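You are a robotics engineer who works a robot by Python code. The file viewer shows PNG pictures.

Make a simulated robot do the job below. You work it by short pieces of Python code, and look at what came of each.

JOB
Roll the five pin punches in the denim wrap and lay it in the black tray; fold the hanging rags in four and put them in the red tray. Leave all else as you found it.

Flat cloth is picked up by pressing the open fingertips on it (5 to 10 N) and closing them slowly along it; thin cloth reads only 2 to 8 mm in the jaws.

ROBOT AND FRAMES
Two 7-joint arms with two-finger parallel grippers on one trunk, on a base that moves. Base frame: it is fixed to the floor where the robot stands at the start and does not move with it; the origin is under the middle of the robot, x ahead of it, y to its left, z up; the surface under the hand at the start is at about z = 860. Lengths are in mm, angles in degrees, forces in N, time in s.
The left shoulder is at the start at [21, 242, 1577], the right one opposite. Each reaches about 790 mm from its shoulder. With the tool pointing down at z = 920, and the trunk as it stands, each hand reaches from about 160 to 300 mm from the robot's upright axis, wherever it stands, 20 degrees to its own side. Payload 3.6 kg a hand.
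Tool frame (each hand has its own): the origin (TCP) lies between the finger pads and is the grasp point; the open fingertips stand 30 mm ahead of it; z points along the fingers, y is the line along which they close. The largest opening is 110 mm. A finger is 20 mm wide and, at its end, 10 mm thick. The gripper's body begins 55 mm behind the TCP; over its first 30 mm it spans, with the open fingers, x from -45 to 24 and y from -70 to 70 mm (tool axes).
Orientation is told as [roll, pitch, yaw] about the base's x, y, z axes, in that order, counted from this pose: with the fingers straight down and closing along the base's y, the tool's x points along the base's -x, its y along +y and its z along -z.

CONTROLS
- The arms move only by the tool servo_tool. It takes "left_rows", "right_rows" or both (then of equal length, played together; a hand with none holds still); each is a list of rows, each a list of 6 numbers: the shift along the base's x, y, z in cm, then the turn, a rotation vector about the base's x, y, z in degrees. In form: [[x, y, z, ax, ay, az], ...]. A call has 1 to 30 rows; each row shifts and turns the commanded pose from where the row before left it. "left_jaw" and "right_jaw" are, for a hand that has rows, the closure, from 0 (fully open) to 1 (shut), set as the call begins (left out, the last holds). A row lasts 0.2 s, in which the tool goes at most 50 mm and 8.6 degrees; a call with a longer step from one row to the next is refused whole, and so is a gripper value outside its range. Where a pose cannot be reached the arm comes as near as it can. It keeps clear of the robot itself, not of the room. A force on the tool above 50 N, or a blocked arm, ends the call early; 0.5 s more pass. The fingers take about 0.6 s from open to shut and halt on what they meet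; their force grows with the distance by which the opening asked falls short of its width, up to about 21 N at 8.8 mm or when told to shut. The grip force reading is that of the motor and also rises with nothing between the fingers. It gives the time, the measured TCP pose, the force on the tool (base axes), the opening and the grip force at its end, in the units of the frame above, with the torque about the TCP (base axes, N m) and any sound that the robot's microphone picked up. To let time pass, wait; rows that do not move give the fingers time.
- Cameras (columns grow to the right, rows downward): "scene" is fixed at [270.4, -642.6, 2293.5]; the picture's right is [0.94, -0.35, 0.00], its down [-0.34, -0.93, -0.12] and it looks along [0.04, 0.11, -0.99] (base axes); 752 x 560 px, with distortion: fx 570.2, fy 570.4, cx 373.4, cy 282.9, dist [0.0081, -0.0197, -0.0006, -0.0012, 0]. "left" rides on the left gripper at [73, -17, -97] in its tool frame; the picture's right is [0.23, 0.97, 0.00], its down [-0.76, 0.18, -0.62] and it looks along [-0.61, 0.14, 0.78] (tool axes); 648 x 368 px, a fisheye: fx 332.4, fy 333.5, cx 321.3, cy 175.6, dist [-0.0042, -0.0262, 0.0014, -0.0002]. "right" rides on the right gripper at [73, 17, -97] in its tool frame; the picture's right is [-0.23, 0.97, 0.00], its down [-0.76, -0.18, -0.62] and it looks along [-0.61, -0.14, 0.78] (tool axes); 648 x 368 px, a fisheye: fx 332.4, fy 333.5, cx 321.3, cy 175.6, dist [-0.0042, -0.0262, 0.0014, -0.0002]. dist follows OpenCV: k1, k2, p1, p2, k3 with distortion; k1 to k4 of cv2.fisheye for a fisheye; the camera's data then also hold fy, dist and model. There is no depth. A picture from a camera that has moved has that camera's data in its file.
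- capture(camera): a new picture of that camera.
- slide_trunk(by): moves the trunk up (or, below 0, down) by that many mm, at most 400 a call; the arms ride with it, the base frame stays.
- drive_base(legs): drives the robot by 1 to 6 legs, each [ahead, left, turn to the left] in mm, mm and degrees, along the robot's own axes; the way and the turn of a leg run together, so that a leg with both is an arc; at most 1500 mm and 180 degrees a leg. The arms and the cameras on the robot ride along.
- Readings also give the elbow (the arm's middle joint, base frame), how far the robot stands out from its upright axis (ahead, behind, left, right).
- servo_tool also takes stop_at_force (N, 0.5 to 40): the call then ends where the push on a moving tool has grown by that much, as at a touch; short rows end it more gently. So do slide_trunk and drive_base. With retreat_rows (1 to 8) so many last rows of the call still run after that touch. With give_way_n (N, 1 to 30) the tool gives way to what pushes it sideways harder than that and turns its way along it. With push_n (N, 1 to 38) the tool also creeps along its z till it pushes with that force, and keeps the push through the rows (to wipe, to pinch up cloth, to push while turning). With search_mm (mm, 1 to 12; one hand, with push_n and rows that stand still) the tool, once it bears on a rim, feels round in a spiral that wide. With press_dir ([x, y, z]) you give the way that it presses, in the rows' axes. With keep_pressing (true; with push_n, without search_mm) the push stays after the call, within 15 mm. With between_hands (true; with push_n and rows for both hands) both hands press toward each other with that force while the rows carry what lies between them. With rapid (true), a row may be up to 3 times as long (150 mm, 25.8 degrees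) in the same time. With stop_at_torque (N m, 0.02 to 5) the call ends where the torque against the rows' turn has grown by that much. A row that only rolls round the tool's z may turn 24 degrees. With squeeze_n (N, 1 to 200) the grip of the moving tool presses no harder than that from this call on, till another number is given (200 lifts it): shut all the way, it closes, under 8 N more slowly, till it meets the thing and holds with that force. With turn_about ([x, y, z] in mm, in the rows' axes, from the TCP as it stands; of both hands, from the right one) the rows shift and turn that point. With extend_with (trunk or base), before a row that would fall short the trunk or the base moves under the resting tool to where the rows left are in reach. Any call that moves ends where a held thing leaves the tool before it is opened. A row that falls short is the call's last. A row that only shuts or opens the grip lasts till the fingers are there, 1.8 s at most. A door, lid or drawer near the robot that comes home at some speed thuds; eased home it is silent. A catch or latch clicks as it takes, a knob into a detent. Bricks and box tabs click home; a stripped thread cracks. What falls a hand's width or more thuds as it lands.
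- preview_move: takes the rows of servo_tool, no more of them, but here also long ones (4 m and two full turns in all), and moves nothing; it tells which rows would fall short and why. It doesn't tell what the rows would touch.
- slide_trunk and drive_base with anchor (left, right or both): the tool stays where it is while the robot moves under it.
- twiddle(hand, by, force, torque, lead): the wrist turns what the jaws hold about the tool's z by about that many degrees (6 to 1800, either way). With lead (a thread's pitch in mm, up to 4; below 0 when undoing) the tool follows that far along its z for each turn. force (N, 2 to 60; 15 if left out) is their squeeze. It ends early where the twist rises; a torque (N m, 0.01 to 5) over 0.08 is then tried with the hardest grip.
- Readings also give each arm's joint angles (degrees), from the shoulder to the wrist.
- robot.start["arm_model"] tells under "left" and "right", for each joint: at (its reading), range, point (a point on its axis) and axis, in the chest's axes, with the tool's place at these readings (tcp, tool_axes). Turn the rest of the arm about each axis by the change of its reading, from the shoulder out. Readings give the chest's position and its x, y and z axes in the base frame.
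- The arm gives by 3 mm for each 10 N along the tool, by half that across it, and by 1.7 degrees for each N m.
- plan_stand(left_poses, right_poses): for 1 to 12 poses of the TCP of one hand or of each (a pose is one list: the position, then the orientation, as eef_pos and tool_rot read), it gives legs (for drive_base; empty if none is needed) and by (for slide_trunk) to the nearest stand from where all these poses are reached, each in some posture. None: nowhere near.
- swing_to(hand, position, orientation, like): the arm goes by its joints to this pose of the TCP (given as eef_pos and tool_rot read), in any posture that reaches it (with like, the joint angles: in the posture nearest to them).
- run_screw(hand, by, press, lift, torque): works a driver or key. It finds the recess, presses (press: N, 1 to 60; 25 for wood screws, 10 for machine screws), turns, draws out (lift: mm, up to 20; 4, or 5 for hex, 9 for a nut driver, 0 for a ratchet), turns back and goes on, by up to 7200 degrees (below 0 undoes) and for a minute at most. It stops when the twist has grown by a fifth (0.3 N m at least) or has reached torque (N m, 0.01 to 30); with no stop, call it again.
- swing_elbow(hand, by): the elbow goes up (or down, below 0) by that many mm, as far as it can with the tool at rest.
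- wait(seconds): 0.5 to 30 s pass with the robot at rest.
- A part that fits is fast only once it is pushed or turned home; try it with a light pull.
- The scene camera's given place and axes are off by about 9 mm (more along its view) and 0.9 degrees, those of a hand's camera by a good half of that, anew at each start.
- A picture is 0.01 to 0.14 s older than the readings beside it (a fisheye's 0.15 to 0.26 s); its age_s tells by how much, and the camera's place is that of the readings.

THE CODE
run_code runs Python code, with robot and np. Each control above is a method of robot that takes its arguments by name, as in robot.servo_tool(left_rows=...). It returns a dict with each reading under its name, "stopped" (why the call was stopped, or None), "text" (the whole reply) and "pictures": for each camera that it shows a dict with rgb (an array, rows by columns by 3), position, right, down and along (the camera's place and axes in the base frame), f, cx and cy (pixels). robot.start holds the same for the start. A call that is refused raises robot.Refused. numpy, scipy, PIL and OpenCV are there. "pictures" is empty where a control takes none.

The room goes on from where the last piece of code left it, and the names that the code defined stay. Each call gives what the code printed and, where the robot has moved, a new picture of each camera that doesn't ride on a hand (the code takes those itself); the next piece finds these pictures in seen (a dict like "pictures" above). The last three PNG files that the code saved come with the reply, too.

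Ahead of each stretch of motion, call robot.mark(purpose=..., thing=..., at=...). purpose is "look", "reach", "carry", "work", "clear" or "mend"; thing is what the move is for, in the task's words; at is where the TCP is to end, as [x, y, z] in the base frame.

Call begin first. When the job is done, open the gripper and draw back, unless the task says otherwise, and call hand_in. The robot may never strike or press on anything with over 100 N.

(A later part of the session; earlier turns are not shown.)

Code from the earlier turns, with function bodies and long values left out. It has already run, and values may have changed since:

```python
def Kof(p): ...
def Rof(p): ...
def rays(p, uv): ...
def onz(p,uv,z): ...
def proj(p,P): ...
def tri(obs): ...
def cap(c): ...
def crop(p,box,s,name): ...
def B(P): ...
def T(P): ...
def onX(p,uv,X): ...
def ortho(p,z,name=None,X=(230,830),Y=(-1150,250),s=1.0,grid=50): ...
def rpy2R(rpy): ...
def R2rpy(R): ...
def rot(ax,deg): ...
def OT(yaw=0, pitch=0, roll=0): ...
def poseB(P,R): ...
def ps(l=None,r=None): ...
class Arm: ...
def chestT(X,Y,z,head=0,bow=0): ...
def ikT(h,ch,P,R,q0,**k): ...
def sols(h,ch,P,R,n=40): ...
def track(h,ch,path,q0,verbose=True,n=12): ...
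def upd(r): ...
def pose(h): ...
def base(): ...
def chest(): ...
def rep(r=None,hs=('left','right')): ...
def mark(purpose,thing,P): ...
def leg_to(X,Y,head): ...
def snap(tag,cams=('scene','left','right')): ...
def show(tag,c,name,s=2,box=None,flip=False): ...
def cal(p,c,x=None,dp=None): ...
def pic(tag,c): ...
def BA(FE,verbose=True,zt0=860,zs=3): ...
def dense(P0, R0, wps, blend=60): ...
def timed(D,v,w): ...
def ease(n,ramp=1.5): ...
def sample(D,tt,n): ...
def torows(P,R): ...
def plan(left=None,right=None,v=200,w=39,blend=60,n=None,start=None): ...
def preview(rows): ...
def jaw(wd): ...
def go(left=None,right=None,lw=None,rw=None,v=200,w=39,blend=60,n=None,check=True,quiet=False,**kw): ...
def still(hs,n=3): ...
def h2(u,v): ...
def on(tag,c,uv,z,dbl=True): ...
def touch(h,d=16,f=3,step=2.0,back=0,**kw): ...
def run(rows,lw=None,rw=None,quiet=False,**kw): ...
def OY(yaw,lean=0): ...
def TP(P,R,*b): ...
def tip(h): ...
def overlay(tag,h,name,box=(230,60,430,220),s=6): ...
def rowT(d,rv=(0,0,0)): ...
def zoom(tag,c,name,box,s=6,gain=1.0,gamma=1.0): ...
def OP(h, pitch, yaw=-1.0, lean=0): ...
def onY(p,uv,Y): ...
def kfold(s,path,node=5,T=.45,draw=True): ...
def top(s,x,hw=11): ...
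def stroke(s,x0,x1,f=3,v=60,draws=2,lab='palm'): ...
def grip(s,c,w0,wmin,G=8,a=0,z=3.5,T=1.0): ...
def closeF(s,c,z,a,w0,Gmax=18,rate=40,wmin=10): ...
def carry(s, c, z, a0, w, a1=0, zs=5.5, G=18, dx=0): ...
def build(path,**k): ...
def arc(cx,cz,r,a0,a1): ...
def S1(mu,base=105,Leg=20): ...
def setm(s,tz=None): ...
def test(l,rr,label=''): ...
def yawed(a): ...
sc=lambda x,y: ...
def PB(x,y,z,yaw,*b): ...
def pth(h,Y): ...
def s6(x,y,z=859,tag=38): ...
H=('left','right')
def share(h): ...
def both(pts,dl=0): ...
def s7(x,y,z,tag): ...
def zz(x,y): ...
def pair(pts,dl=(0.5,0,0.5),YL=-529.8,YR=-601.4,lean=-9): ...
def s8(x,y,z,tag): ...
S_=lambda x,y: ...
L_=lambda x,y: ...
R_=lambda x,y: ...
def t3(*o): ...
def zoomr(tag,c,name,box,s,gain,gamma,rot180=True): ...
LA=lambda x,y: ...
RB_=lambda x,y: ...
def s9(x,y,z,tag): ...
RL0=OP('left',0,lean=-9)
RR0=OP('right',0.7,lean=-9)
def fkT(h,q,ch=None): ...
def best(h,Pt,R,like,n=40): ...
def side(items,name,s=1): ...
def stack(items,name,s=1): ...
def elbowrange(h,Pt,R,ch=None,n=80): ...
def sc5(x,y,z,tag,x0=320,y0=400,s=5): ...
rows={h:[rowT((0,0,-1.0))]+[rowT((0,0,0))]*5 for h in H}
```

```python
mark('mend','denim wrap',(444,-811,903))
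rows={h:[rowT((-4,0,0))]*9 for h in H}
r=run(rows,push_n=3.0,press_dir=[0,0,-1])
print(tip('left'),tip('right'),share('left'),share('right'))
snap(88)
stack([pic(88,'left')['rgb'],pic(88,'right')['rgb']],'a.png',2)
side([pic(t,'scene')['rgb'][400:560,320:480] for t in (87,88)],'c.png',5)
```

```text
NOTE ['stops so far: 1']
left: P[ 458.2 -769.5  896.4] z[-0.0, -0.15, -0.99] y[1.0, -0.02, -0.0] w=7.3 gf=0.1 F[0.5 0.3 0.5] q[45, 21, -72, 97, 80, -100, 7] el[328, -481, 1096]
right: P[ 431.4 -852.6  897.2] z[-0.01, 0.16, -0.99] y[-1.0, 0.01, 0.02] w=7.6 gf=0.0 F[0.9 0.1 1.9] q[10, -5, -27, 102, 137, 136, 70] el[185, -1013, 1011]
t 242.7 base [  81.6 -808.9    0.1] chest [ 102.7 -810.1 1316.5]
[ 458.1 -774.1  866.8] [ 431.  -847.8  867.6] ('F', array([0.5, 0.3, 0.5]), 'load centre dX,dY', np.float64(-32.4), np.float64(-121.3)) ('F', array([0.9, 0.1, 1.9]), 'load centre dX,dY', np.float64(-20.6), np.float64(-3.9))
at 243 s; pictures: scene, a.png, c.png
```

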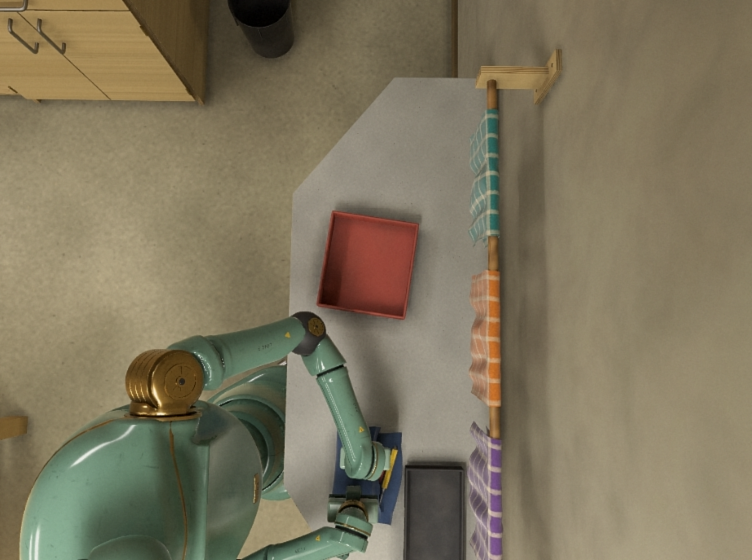

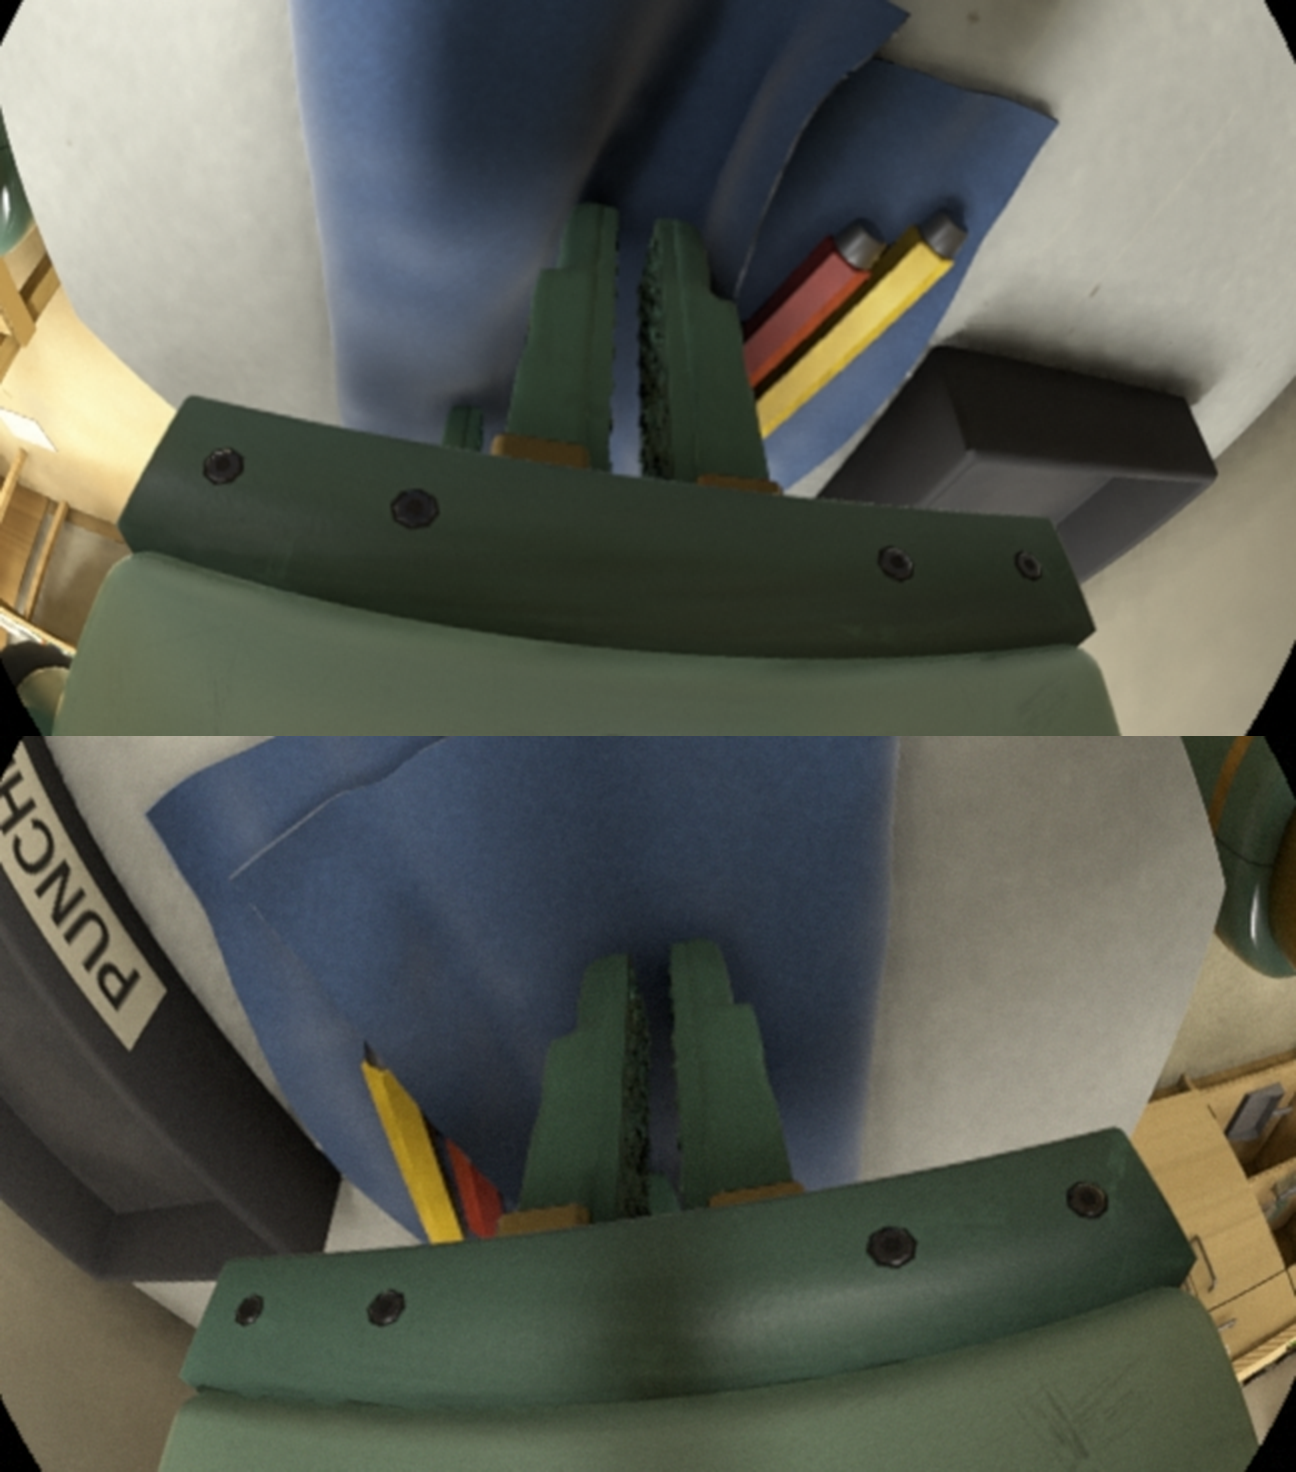

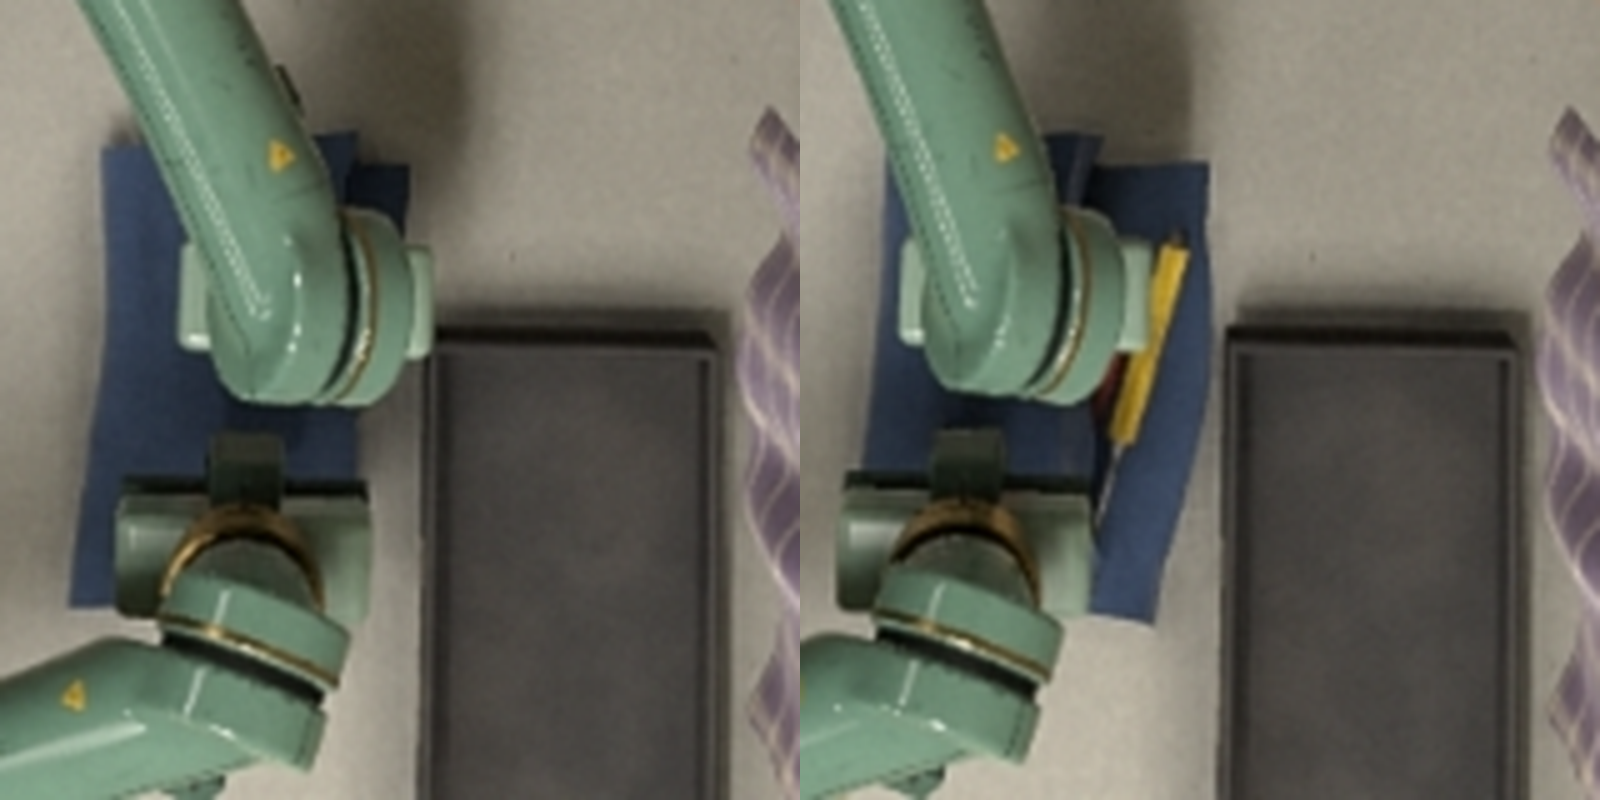

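```python
print('L edge',on(88,'left',[(1057,122),(990,225),(935,335),(880,410),(810,478)],861))
print('L yellow',on(88,'left',[(943,232),(770,415)],867),'red',on(88,'left',[(858,243),(755,350)],867))
print('R edge',on(88,'right',[(147,80),(205,170),(245,290),(330,425)],861))
print('R top end',on(88,'right',[(232,142),(365,305),(450,405)],872))
RL2=OP('left',0,yaw=-1,lean=-2); RR2=OP('right',0.8,yaw=-4,lean=-2)
mark('mend','pin punches',(532,-822,895))
L=[TP((462,-772,893),RL0),TP((542,-762,893),RL2),TP((544,-762,872),RL2)]
R_w=[TP((436,-850,893),RR0),TP((513,-885,893),RR2),TP((516,-885,872),RR2)]
r=go(left=L,right=R_w,lw=0,rw=0,v=130,blend=15)
print(tip('left'),tip('right'))
snap(89)
stack([pic(89,'left')['rgb'],pic(89,'right')['rgb']],'a.png',2)
```

```text
L edge [[ 546.3 -720.7  861. ]
 [ 544.5 -752.9  861. ]
 [ 549.4 -792.2  861. ]
 [ 549.2 -827.6  861. ]
 [ 542.7 -870.4  861. ]]
L yellow [[ 528.9 -755.2  867. ]
 [ 511.7 -830.4  867. ]] red [[ 510.  -764.1  867. ]
 [ 498.  -804.4  867. ]]
R edge [[ 527.3 -928.8  861. ]
 [ 526.1 -901.6  861. ]
 [ 538.7 -866.   861. ]
 [ 548.  -807.8  861. ]]
R top end [[ 505.8 -908.1  872. ]
 [ 499.5 -858.4  872. ]
 [ 495.9 -818.7  872. ]]
NOTE ['stops so far: 1']
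left: P[ 544.5 -760.5  901.6] z[-0.0, -0.04, -1.0] y[1.0, -0.02, -0.0] w=0.0 gf=14.8 F[0.1 0.1 0.2] q[54, 12, -71, 74, 84, -103, -3] el[367, -526, 1125]
right: P[ 516.2 -886.7  901.1] z[-0.01, 0.04, -1.0] y[-1.0, 0.07, 0.01] w=0.0 gf=14.2 F[-0.1  0.2  0. ] q[24, -5, -23, 85, 136, 135, 69] el[260, -1011, 1037]
t 244.6 base [  81.6 -808.9    0.1] chest [ 102.6 -810.1 1316.7]
[ 544.4 -761.7  871.6] [ 515.8 -885.6  871.1]
at 245 s; pictures: scene, a.png
```

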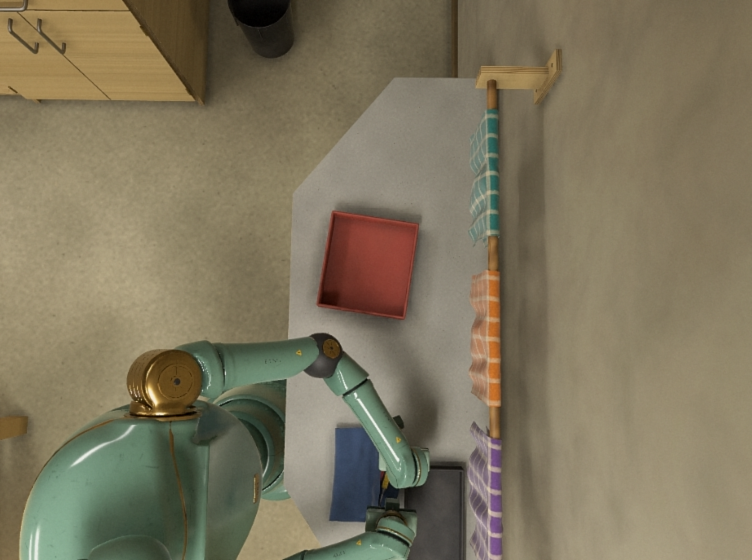

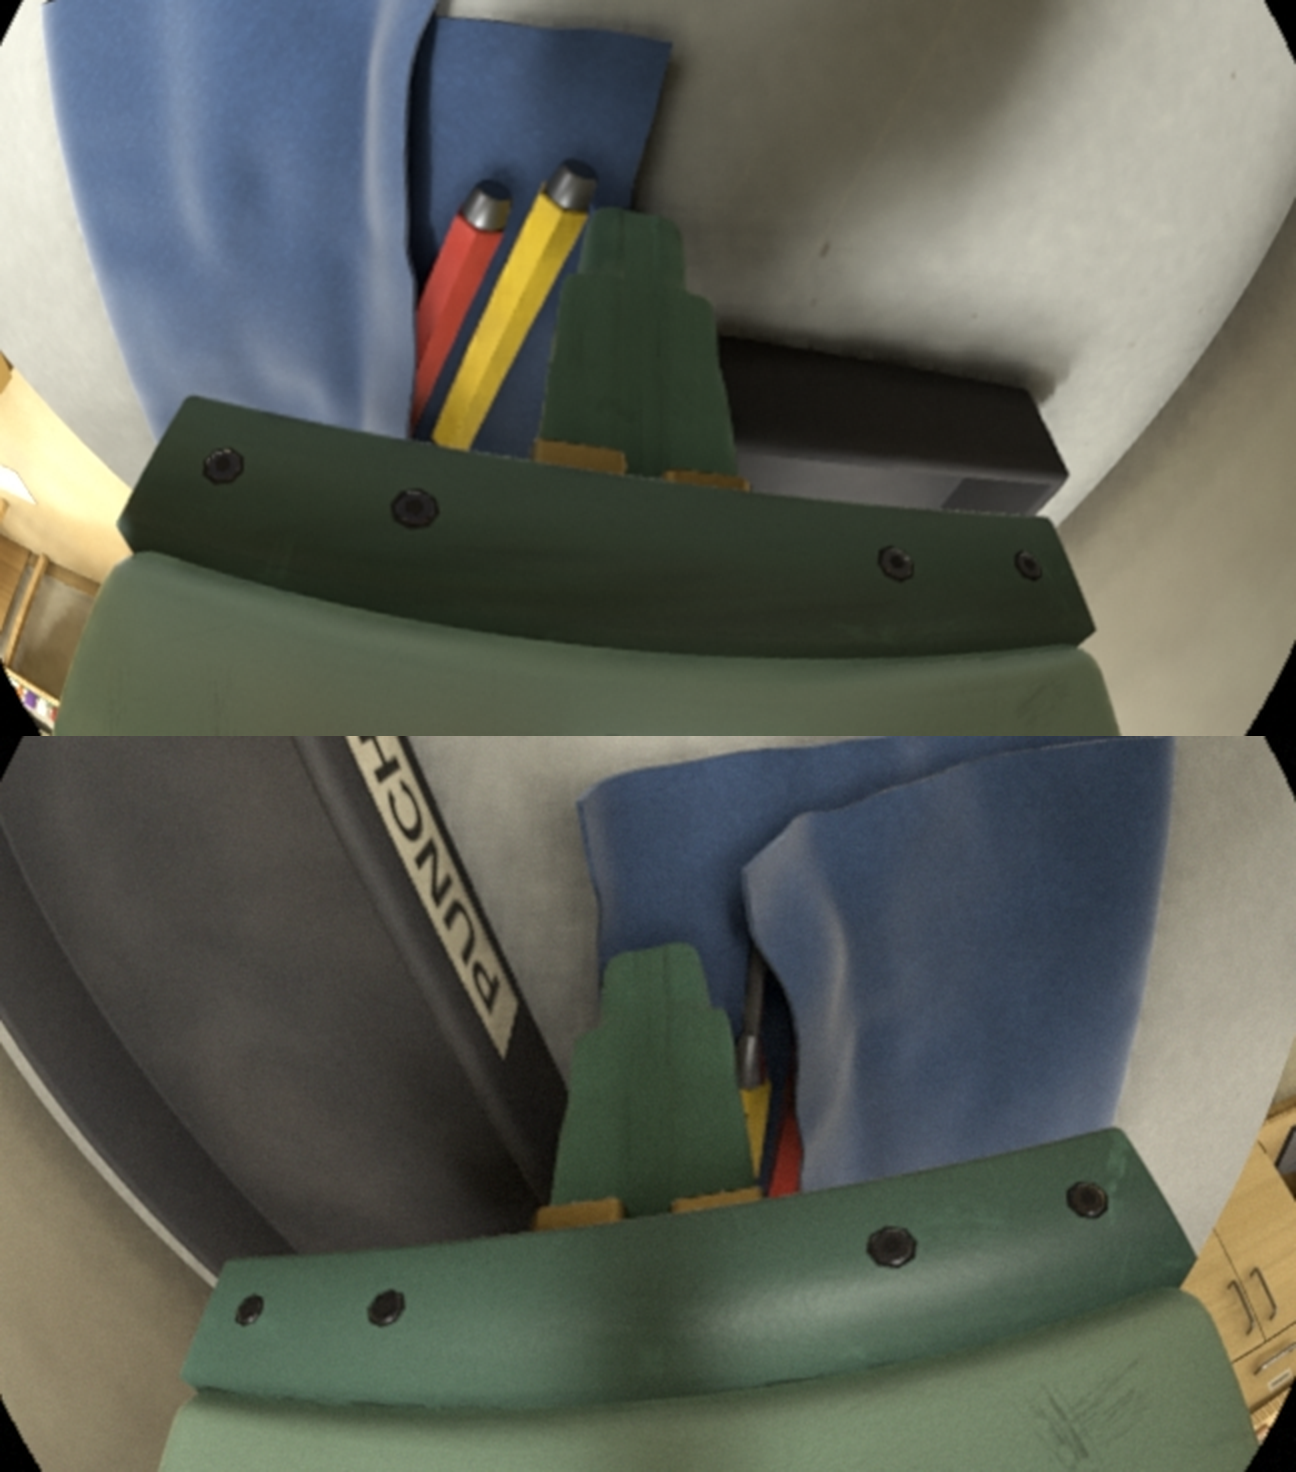

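```python
mark('mend','pin punches',(491,-825,894))
L=[TP((543,-765,864.5),RL2),TP((498,-765,864.5),RL2)]
R_w=[TP((515,-885,864),RR2),TP((484,-885,864),RR2)]
r=go(left=L,right=R_w,v=35,blend=3)
print(tip('left'),tip('right'))
snap(90)
stack([pic(90,'left')['rgb'],pic(90,'right')['rgb']],'a.png',2)
side([pic(t,'scene')['rgb'][400:560,320:480] for t in (89,90)],'c.png',5)
```

```text
NOTE ['stops so far: 1']
left: P[ 497.5 -764.3  894.6] z[-0.0, -0.03, -1.0] y[1.0, -0.02, -0.0] w=0.0 gf=14.9 F[0.7 0.3 0.3] q[50, 16, -74, 86, 83, -105, 6] el[352, -510, 1111]
right: P[ 484.5 -885.9  894.3] z[-0.01, 0.03, -1.0] y[-1.0, 0.07, 0.01] w=0.0 gf=14.5 F[ 0.4 -0.  -0.1] q[19, -3, -26, 92, 134, 137, 70] el[234, -1021, 1024]
t 246.9 base [  81.6 -808.9    0.1] chest [ 103.1 -810.  1316.3]
[ 497.5 -765.3  864.6] [ 484.2 -885.1  864.3]
at 247 s; pictures: scene, a.png, c.png
```

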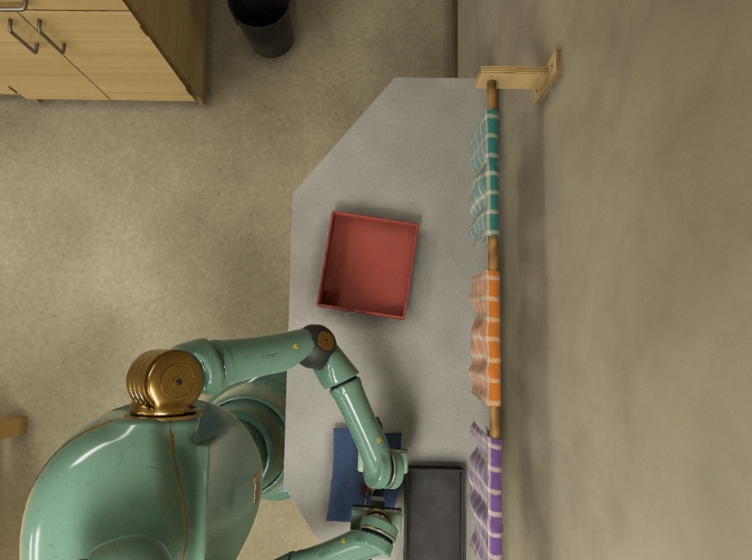

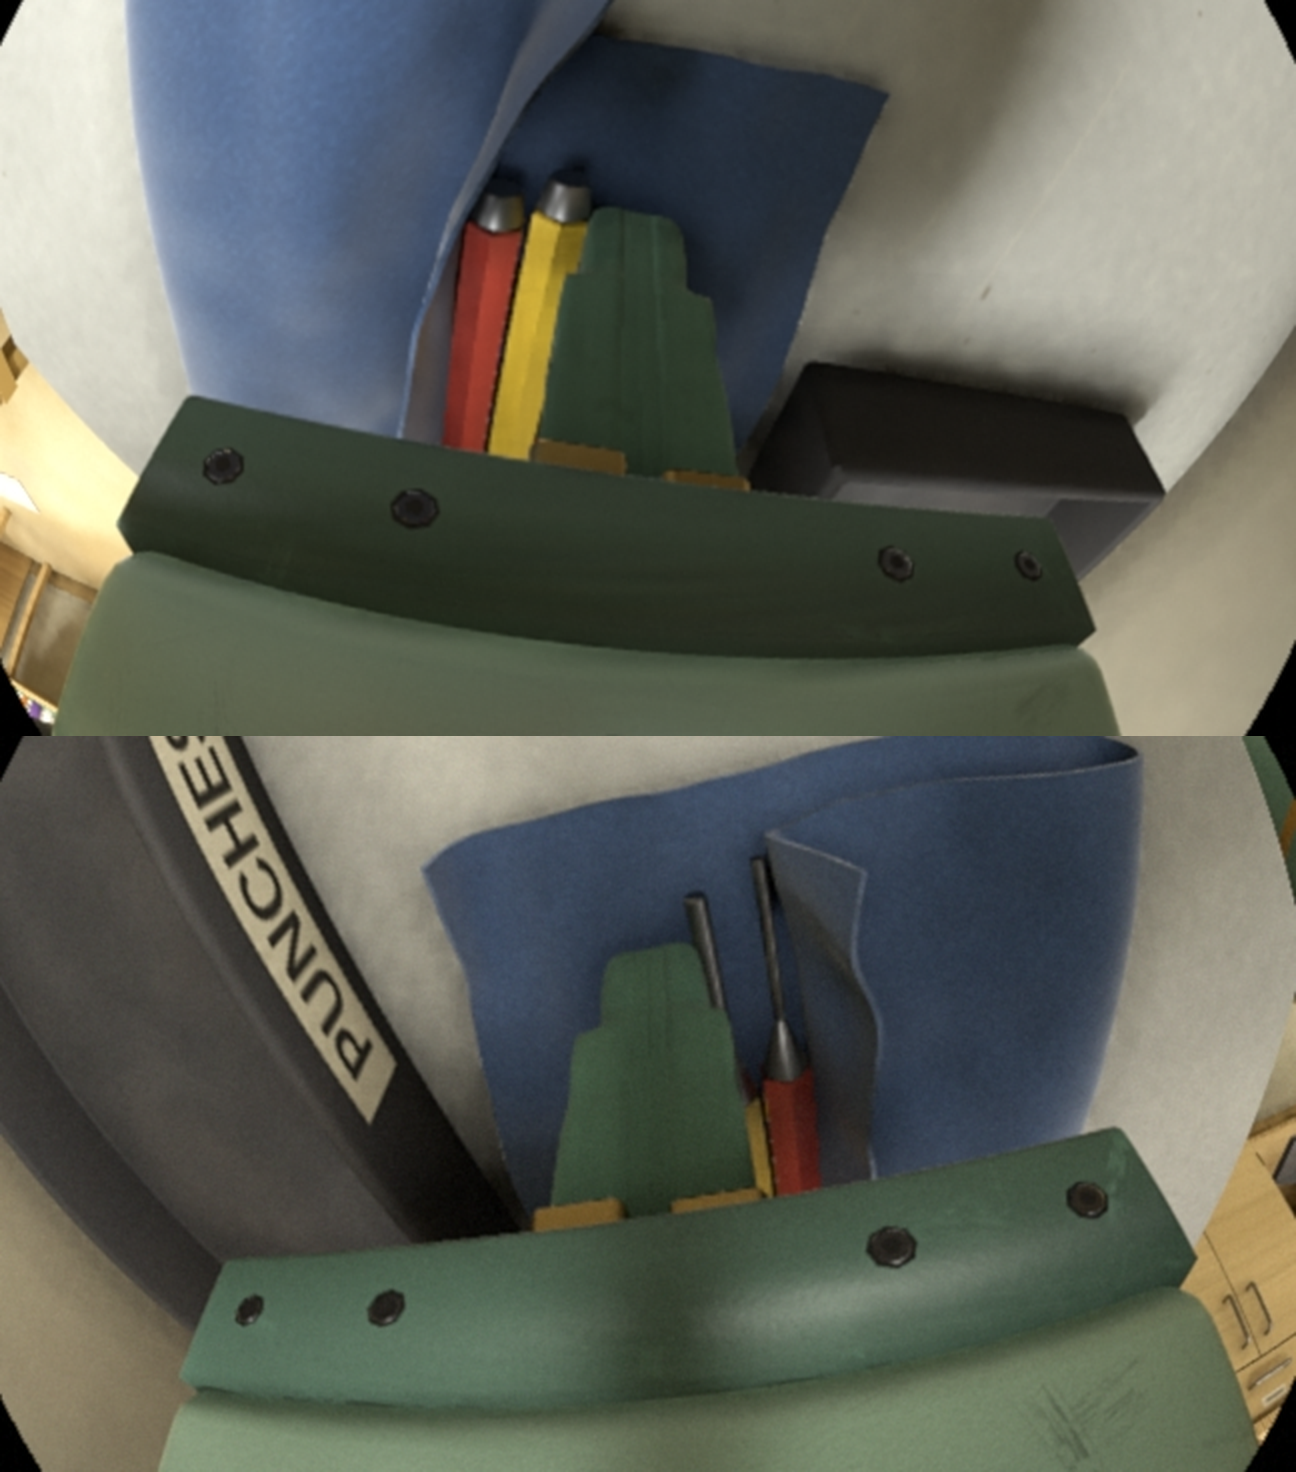

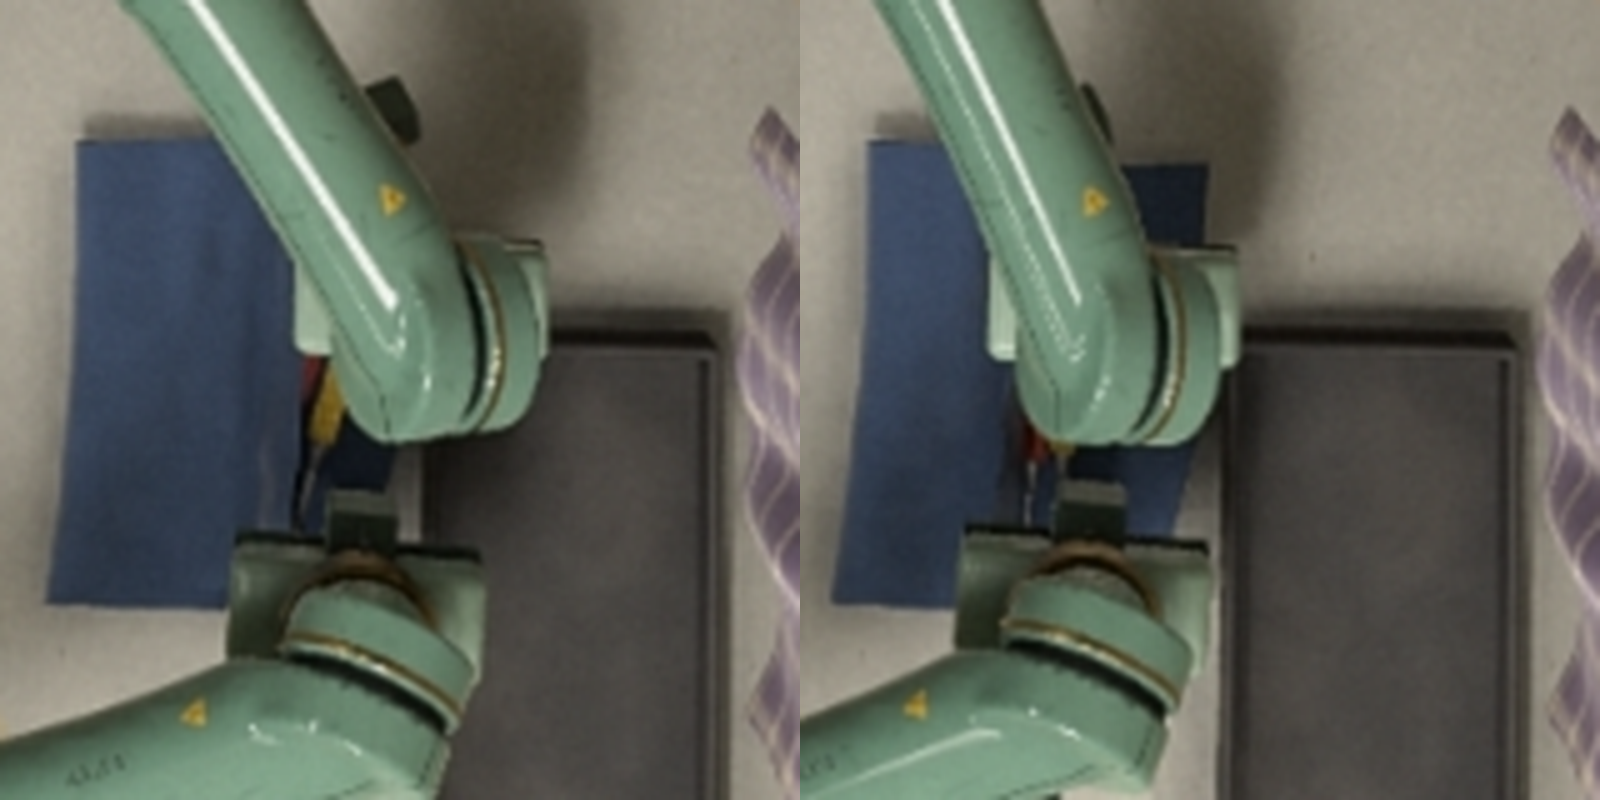

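```python
def ray(tag,c,uv):
    a=on(tag,c,[uv],860)[0]; b=on(tag,c,[uv],960)[0]
    return a,(b-a)/100
def atY(tag,c,uv,Y):
    a,d=ray(tag,c,uv); t=(Y-a[1])/d[1]; return a+d*t
def atX(tag,c,uv,X):
    a,d=ray(tag,c,uv); t=(X-a[0])/d[0]; return a+d*t
for uv in [(1140,20),(1000,42),(900,55),(770,94),(865,134),(855,220),(878,300),(872,440)]:
    print(uv,[on(90,'right',[uv],z)[0] for z in (866,876,886)])
print('pins',on(90,'right',[(695,160),(760,125),(790,345)],866))
print('bottom edge',on(90,'right',[(425,134),(465,240),(490,360),(520,470),(470,97),(850,5)],860))
for uv in [(610,5),(530,30),(500,120),(440,250),(412,340),(400,430)]:
    print(uv,[on(90,'left',[uv],z)[0] for z in (866,876,886)])
print('heads',on(90,'left',[(500,195),(568,188),(470,440),(515,445)],868))
print('bottom edge',on(90,'left',[(888,95),(825,240),(795,340),(750,440),(600,37)],860))
print('rear',on(90,'left',[(128,30),(150,230),(188,385)],868),on(90,'right',[(1140,30),(1125,220),(1085,385)],868))
zoom(90,'left','a.png',(150,0,380,240),5,1.4,0.8)
zoom(90,'right','b.png',(320,0,590,240),5,1.4,0.8)
```

```text
(1140, 20) [array([ 361.5, -920. ,  866. ]), array([ 369.9, -923.3,  876. ]), array([ 378.4, -926.7,  886. ])]
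(1000, 42) [array([ 401.9, -918. ,  866. ]), array([ 407.1, -921.5,  876. ]), array([ 412.3, -925. ,  886. ])]
(900, 55) [array([ 425. , -918.7,  866. ]), array([ 428.3, -922.1,  876. ]), array([ 431.7, -925.5,  886. ])]
(770, 94) [array([ 452.6, -916.3,  866. ]), array([ 453.7, -919.9,  876. ]), array([ 454.8, -923.6,  886. ])]
(865, 134) [array([ 435. , -903.3,  866. ]), array([ 437.5, -907.9,  876. ]), array([ 440. , -912.6,  886. ])]
(855, 220) [array([ 439.9, -883.6,  866. ]), array([ 442. , -889.9,  876. ]), array([ 444.1, -896.1,  886. ])]
(878, 300) [array([ 436.7, -860.3,  866. ]), array([ 439. , -868.4,  876. ]), array([ 441.4, -876.6,  886. ])]
(872, 440) [array([ 441.5, -810.1,  866. ]), array([ 443.4, -822.3,  876. ]), array([ 445.4, -834.5,  886. ])]
pins [[ 470.4 -906.5  866. ]
 [ 456.  -910.4  866. ]
 [ 459.9 -853.1  866. ]]
bottom edge [[ 522.7 -928.2  860. ]
 [ 525.5 -901.3  860. ]
 [ 535.2 -866.6  860. ]
 [ 545.9 -823.7  860. ]
 [ 510.2 -932.2  860. ]
 [ 431.8 -929.2  860. ]]
(610, 5) [array([ 484.6, -715.9,  866. ]), array([ 484.7, -713.9,  876. ]), array([ 484.9, -711.9,  886. ])]
(530, 30) [array([ 470.4, -723.4,  866. ]), array([ 471.7, -720.8,  876. ]), array([ 472.9, -718.2,  886. ])]
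(500, 120) [array([ 466.8, -743.3,  866. ]), array([ 468.4, -739.2,  876. ]), array([ 469.9, -735. ,  886. ])]
(440, 250) [array([ 455.5, -777.5,  866. ]), array([ 458. , -770.7,  876. ]), array([ 460.4, -763.8,  886. ])]
(412, 340) [array([ 448.2, -806.8,  866. ]), array([ 451.2, -797.6,  876. ]), array([ 454.2, -788.5,  886. ])]
(400, 430) [array([ 443. , -843.5,  866. ]), array([ 446.4, -831.5,  876. ]), array([ 449.8, -819.5,  886. ])]
heads [[ 468.8 -759.7  868. ]
 [ 483.  -755.5  868. ]
 [ 465.1 -840.2  868. ]
 [ 478.5 -839.2  868. ]]
bottom edge [[ 545.6 -721.5  860. ]
 [ 544.3 -760.   860. ]
 [ 547.5 -791.   860. ]
 [ 547.9 -831.2  860. ]
 [ 483.8 -724.1  860. ]]
rear [[ 372.5 -725.9  868. ]
 [ 370.6 -781.9  868. ]
 [ 368.4 -840.3  868. ]] [[ 363.3 -918.3  868. ]
 [ 365.7 -868.   868. ]
 [ 370.6 -810.4  868. ]]
at 247 s; pictures: a.png, b.png
```

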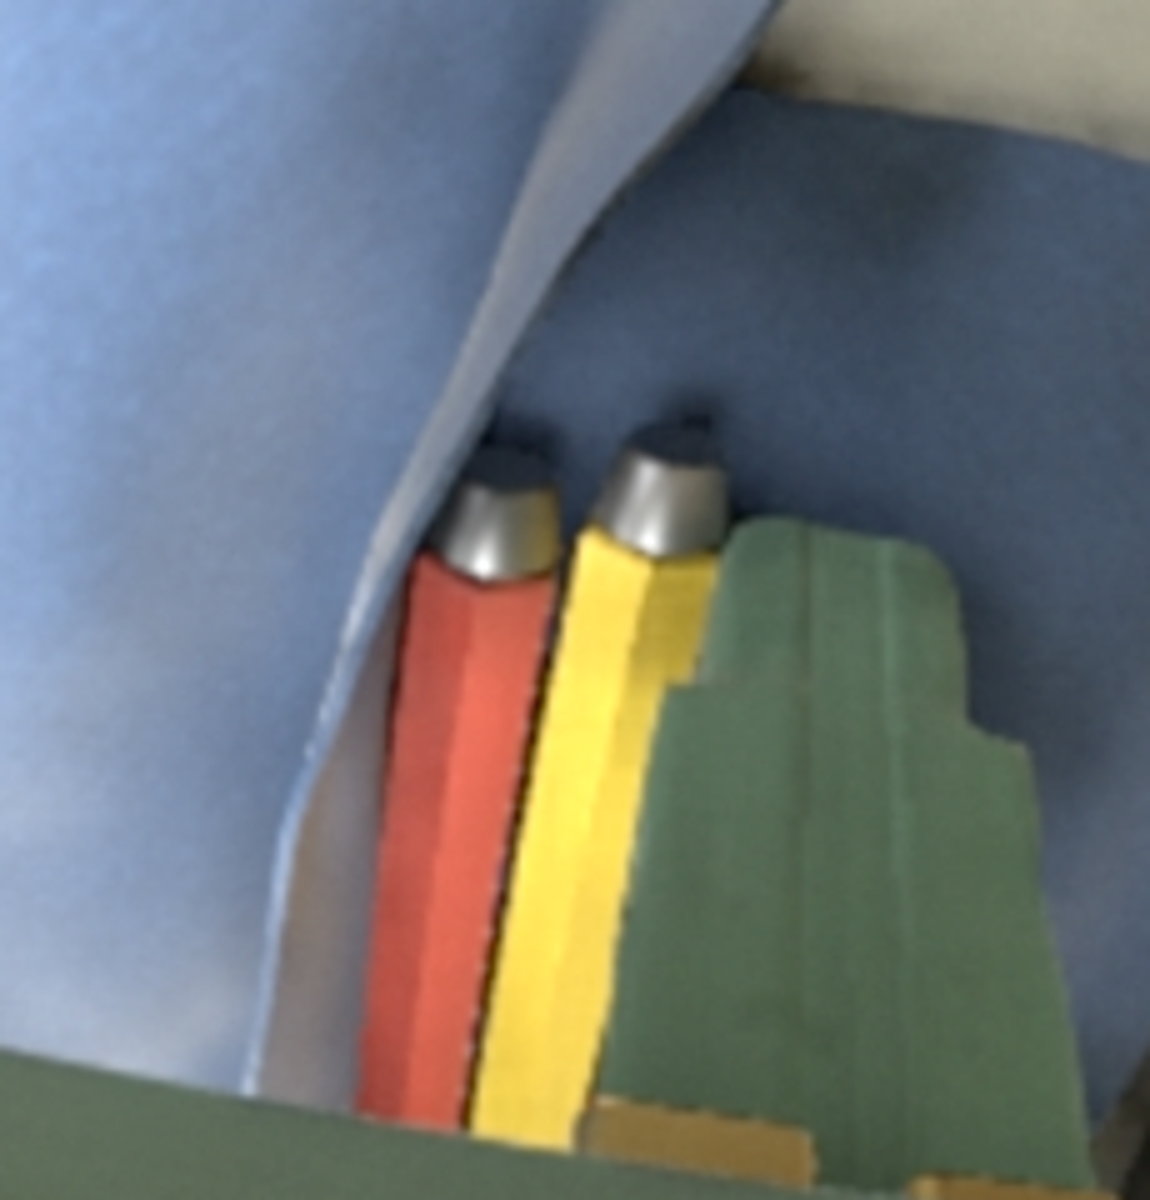

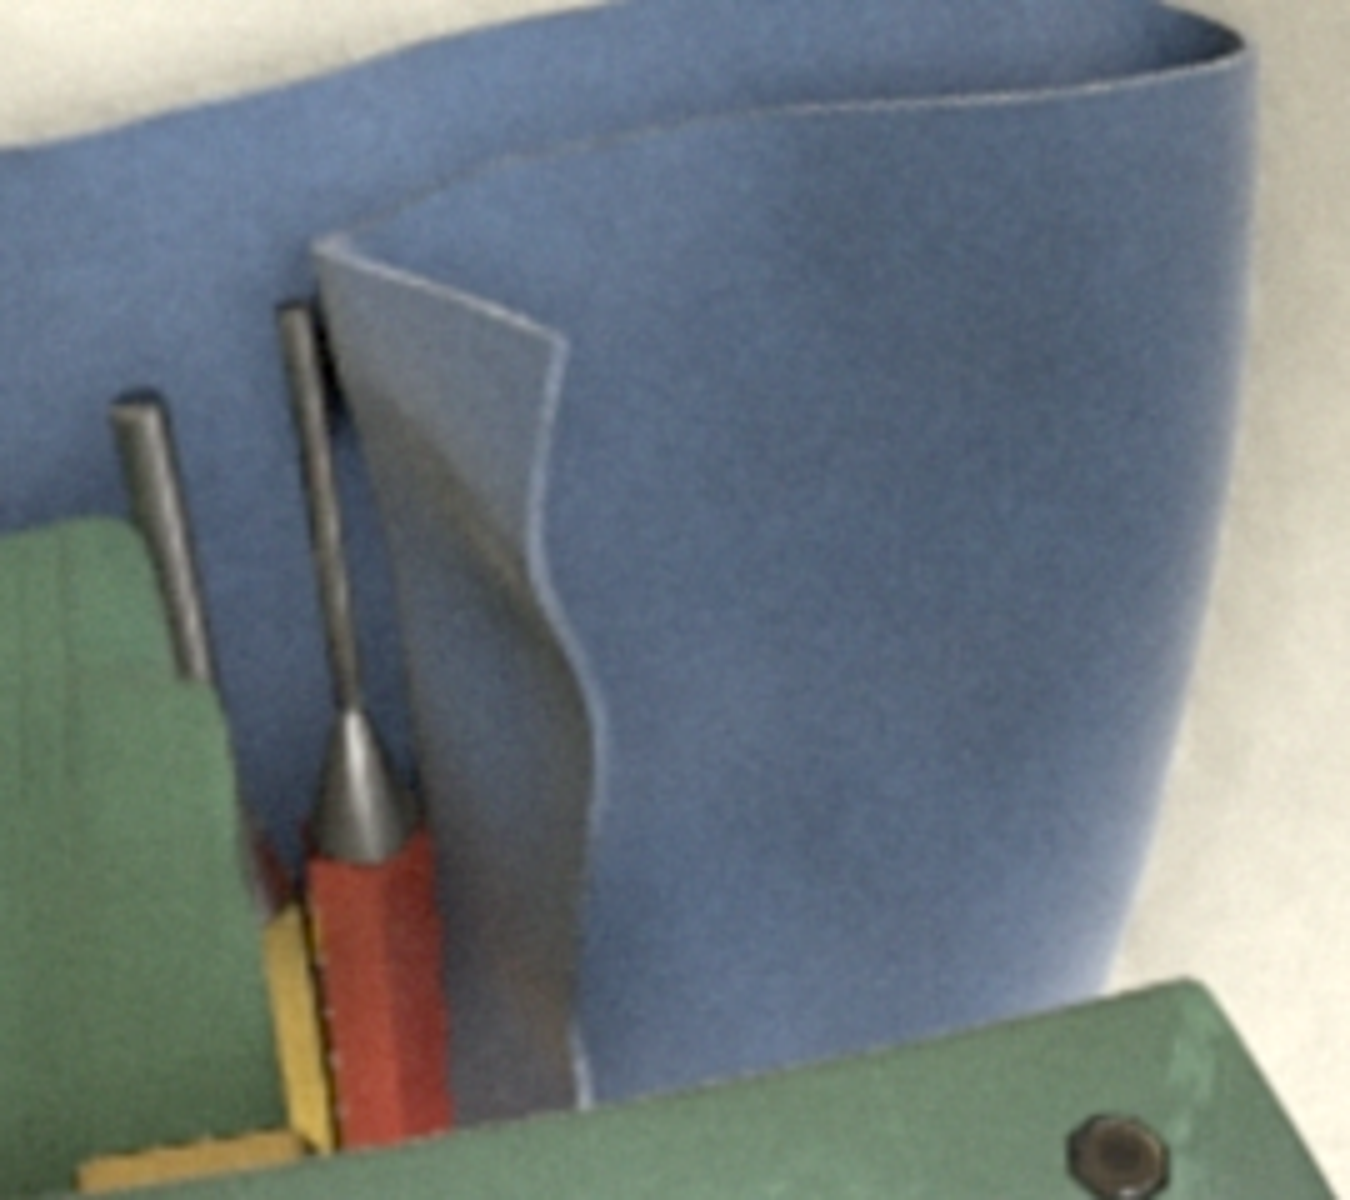

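```python
mark('mend','denim wrap',(454,-813,906))
L=[TP((502,-766,878),RL2),TP((496,-770,901),RL0),TP((460,-776,901),RL0),TP((460,-776,877),RL0)]
R_w=[TP((489,-884,878),RR2),TP((484,-872,901),RR0),TP((447,-851,901),RR0),TP((447,-851,877),RR0)]
rows=plan(left=L,right=R_w,v=100,blend=10)
print({h:len(rows[h]) for h in rows}, preview(rows))
r=run({h:rows[h][:2] for h in rows},quiet=True)
r=run({h:rows[h][2:] for h in rows},lw=26,rw=26)
print(tip('left'),tip('right'))
snap(91)
stack([pic(91,'left')['rgb'],pic(91,'right')['rgb']],'a.png',2)
```

```text
{'left': 7, 'right': 7} every row is in reach
NOTE ['stops so far: 1']
NOTE ['stops so far: 1']
left: P[ 460.  -771.3  906.5] z[0.0, -0.15, -0.99] y[1.0, -0.01, 0.0] w=26.1 gf=0.0 F[-0.3  0.3  0. ] q[47, 21, -73, 98, 82, -102, 10] el[335, -482, 1102]
right: P[ 446.9 -855.3  906.1] z[-0.01, 0.16, -0.99] y[-1.0, 0.02, 0.02] w=26.1 gf=0.0 F[0.  0.2 0.1] q[13, -5, -27, 101, 137, 138, 69] el[201, -1013, 1014]
t 249.4 base [  81.6 -808.9    0.1] chest [ 103.  -810.1 1315.9]
[ 460.  -775.8  876.8] [ 446.5 -850.5  876.5]
at 249 s; pictures: scene, a.png
```

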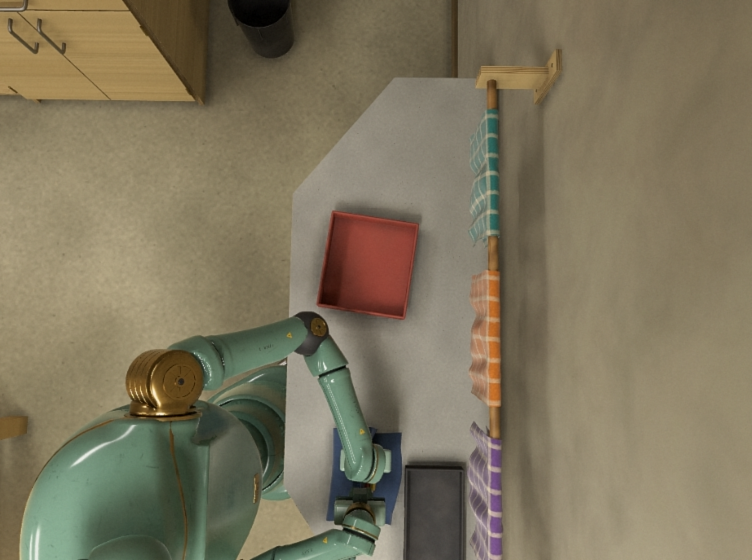

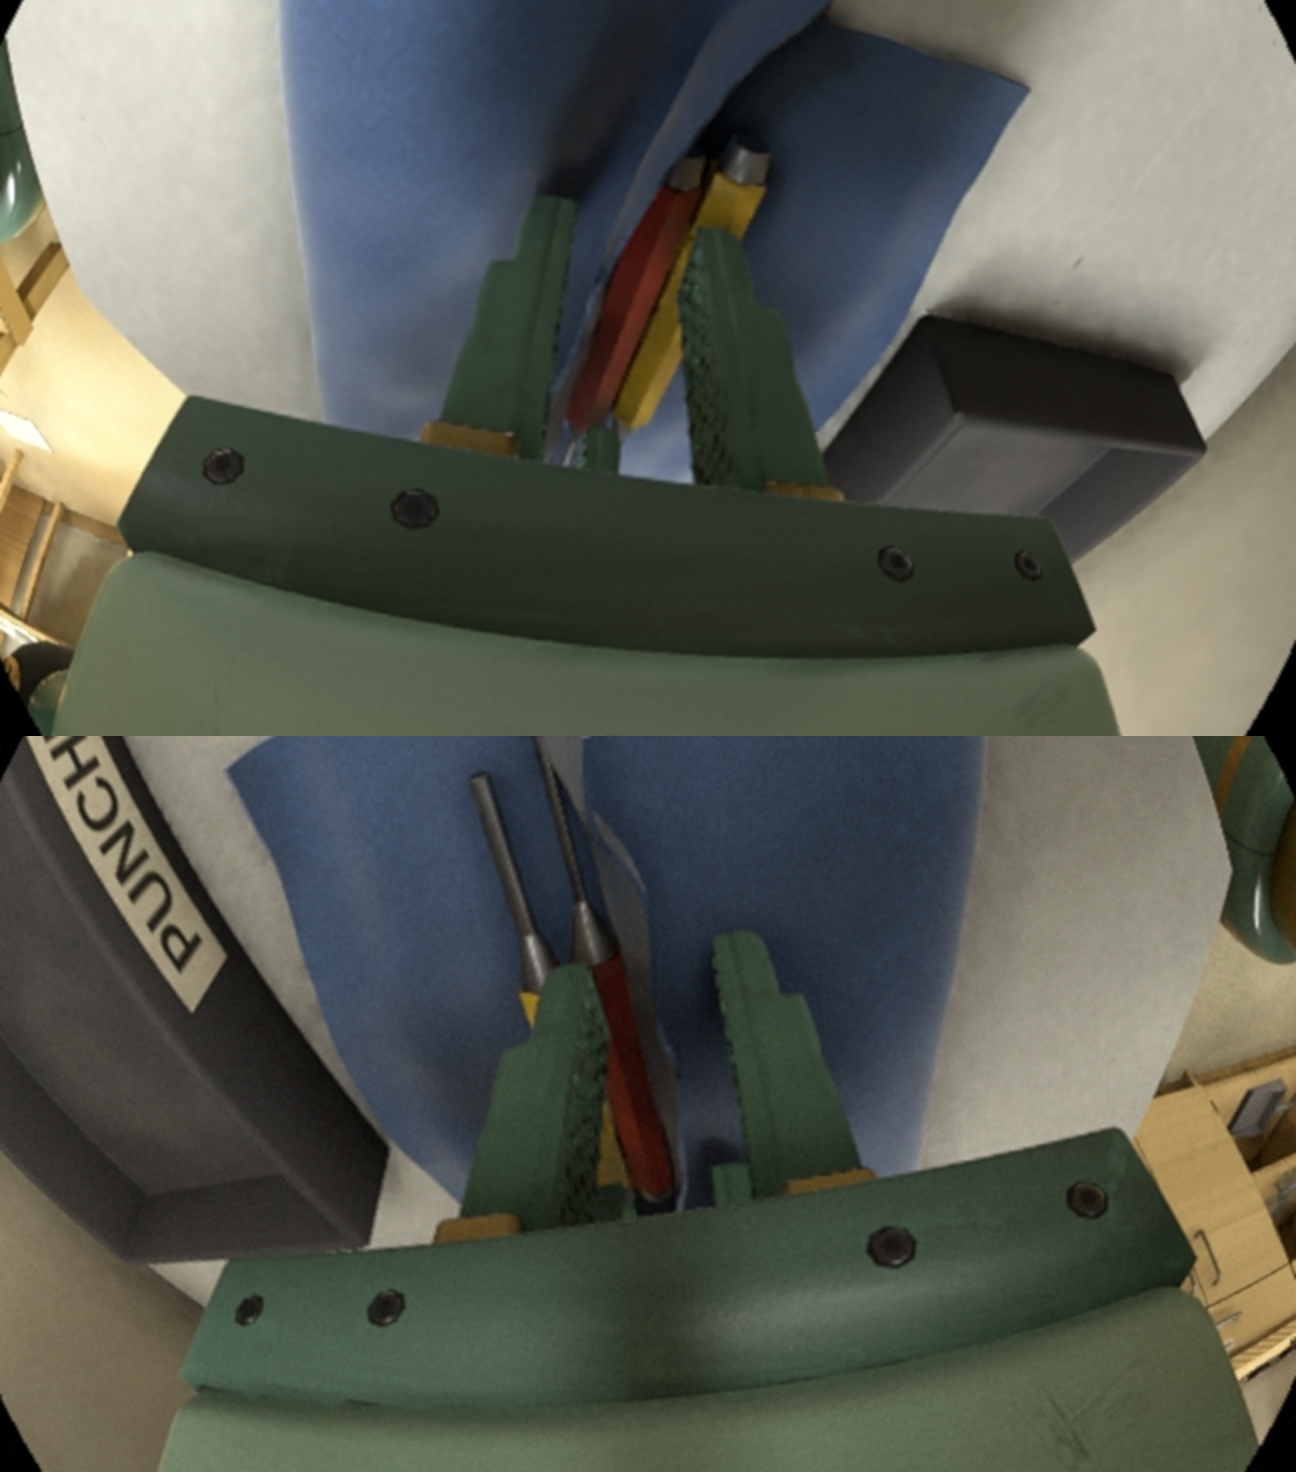

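```python
r=run({h:[rowT((0,0,-1.8)),rowT((0,0,0)),rowT((0,0,0))] for h in H},lw=0,rw=0)
mark('mend','denim wrap',(480,-822,910))
L=[TP((464,-778,889),RL0),TP((483,-785,886),RL0),TP((484,-785,879),RL0)]
R_w=[TP((452,-853,889),RR0),TP((477,-860,886),RR0),TP((478,-860,879),RR0)]
r=go(left=L,right=R_w,v=45,blend=6)
print(tip('left'),tip('right'))
snap(92)
stack([pic(92,'left')['rgb'],pic(92,'right')['rgb']],'a.png',2)
side([pic(t,'scene')['rgb'][400:560,320:480] for t in (91,92)],'c.png',5)
```

```text
NOTE ['stops so far: 1']
left: P[ 460.5 -771.5  904.6] z[0.0, -0.15, -0.99] y[1.0, -0.02, 0.0] w=1.7 gf=20.7 F[-0.3  0.1  0. ] q[46, 21, -73, 97, 82, -101, 9] el[334, -481, 1101]
right: P[ 446.9 -855.   905.1] z[-0.01, 0.16, -0.99] y[-1.0, 0.02, 0.02] w=2.0 gf=21.2 F[0.2 0.2 0.1] q[13, -5, -26, 101, 137, 138, 69] el[201, -1012, 1014]
t 250.3 base [  81.6 -808.9    0.1] chest [ 103.  -810.  1315.9]
NOTE ['stops so far: 1']
left: P[ 483.8 -780.5  908.7] z[0.0, -0.15, -0.99] y[1.0, -0.01, 0.0] w=1.7 gf=21.1 F[0.1 0.5 0.3] q[48, 18, -72, 92, 83, -101, 6] el[345, -497, 1107]
right: P[ 477.9 -865.3  908.5] z[-0.01, 0.16, -0.99] y[-1.0, 0.02, 0.01] w=2.0 gf=21.3 F[-0.1 -0.   0. ] q[17, -6, -23, 96, 138, 137, 66] el[223, -1009, 1021]
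t 252.2 base [  81.6 -808.9    0.1] chest [ 103.  -810.1 1315.9]
[ 483.9 -785.   879.1] [ 477.8 -860.5  878.9]
at 252 s; pictures: scene, a.png, c.png
```

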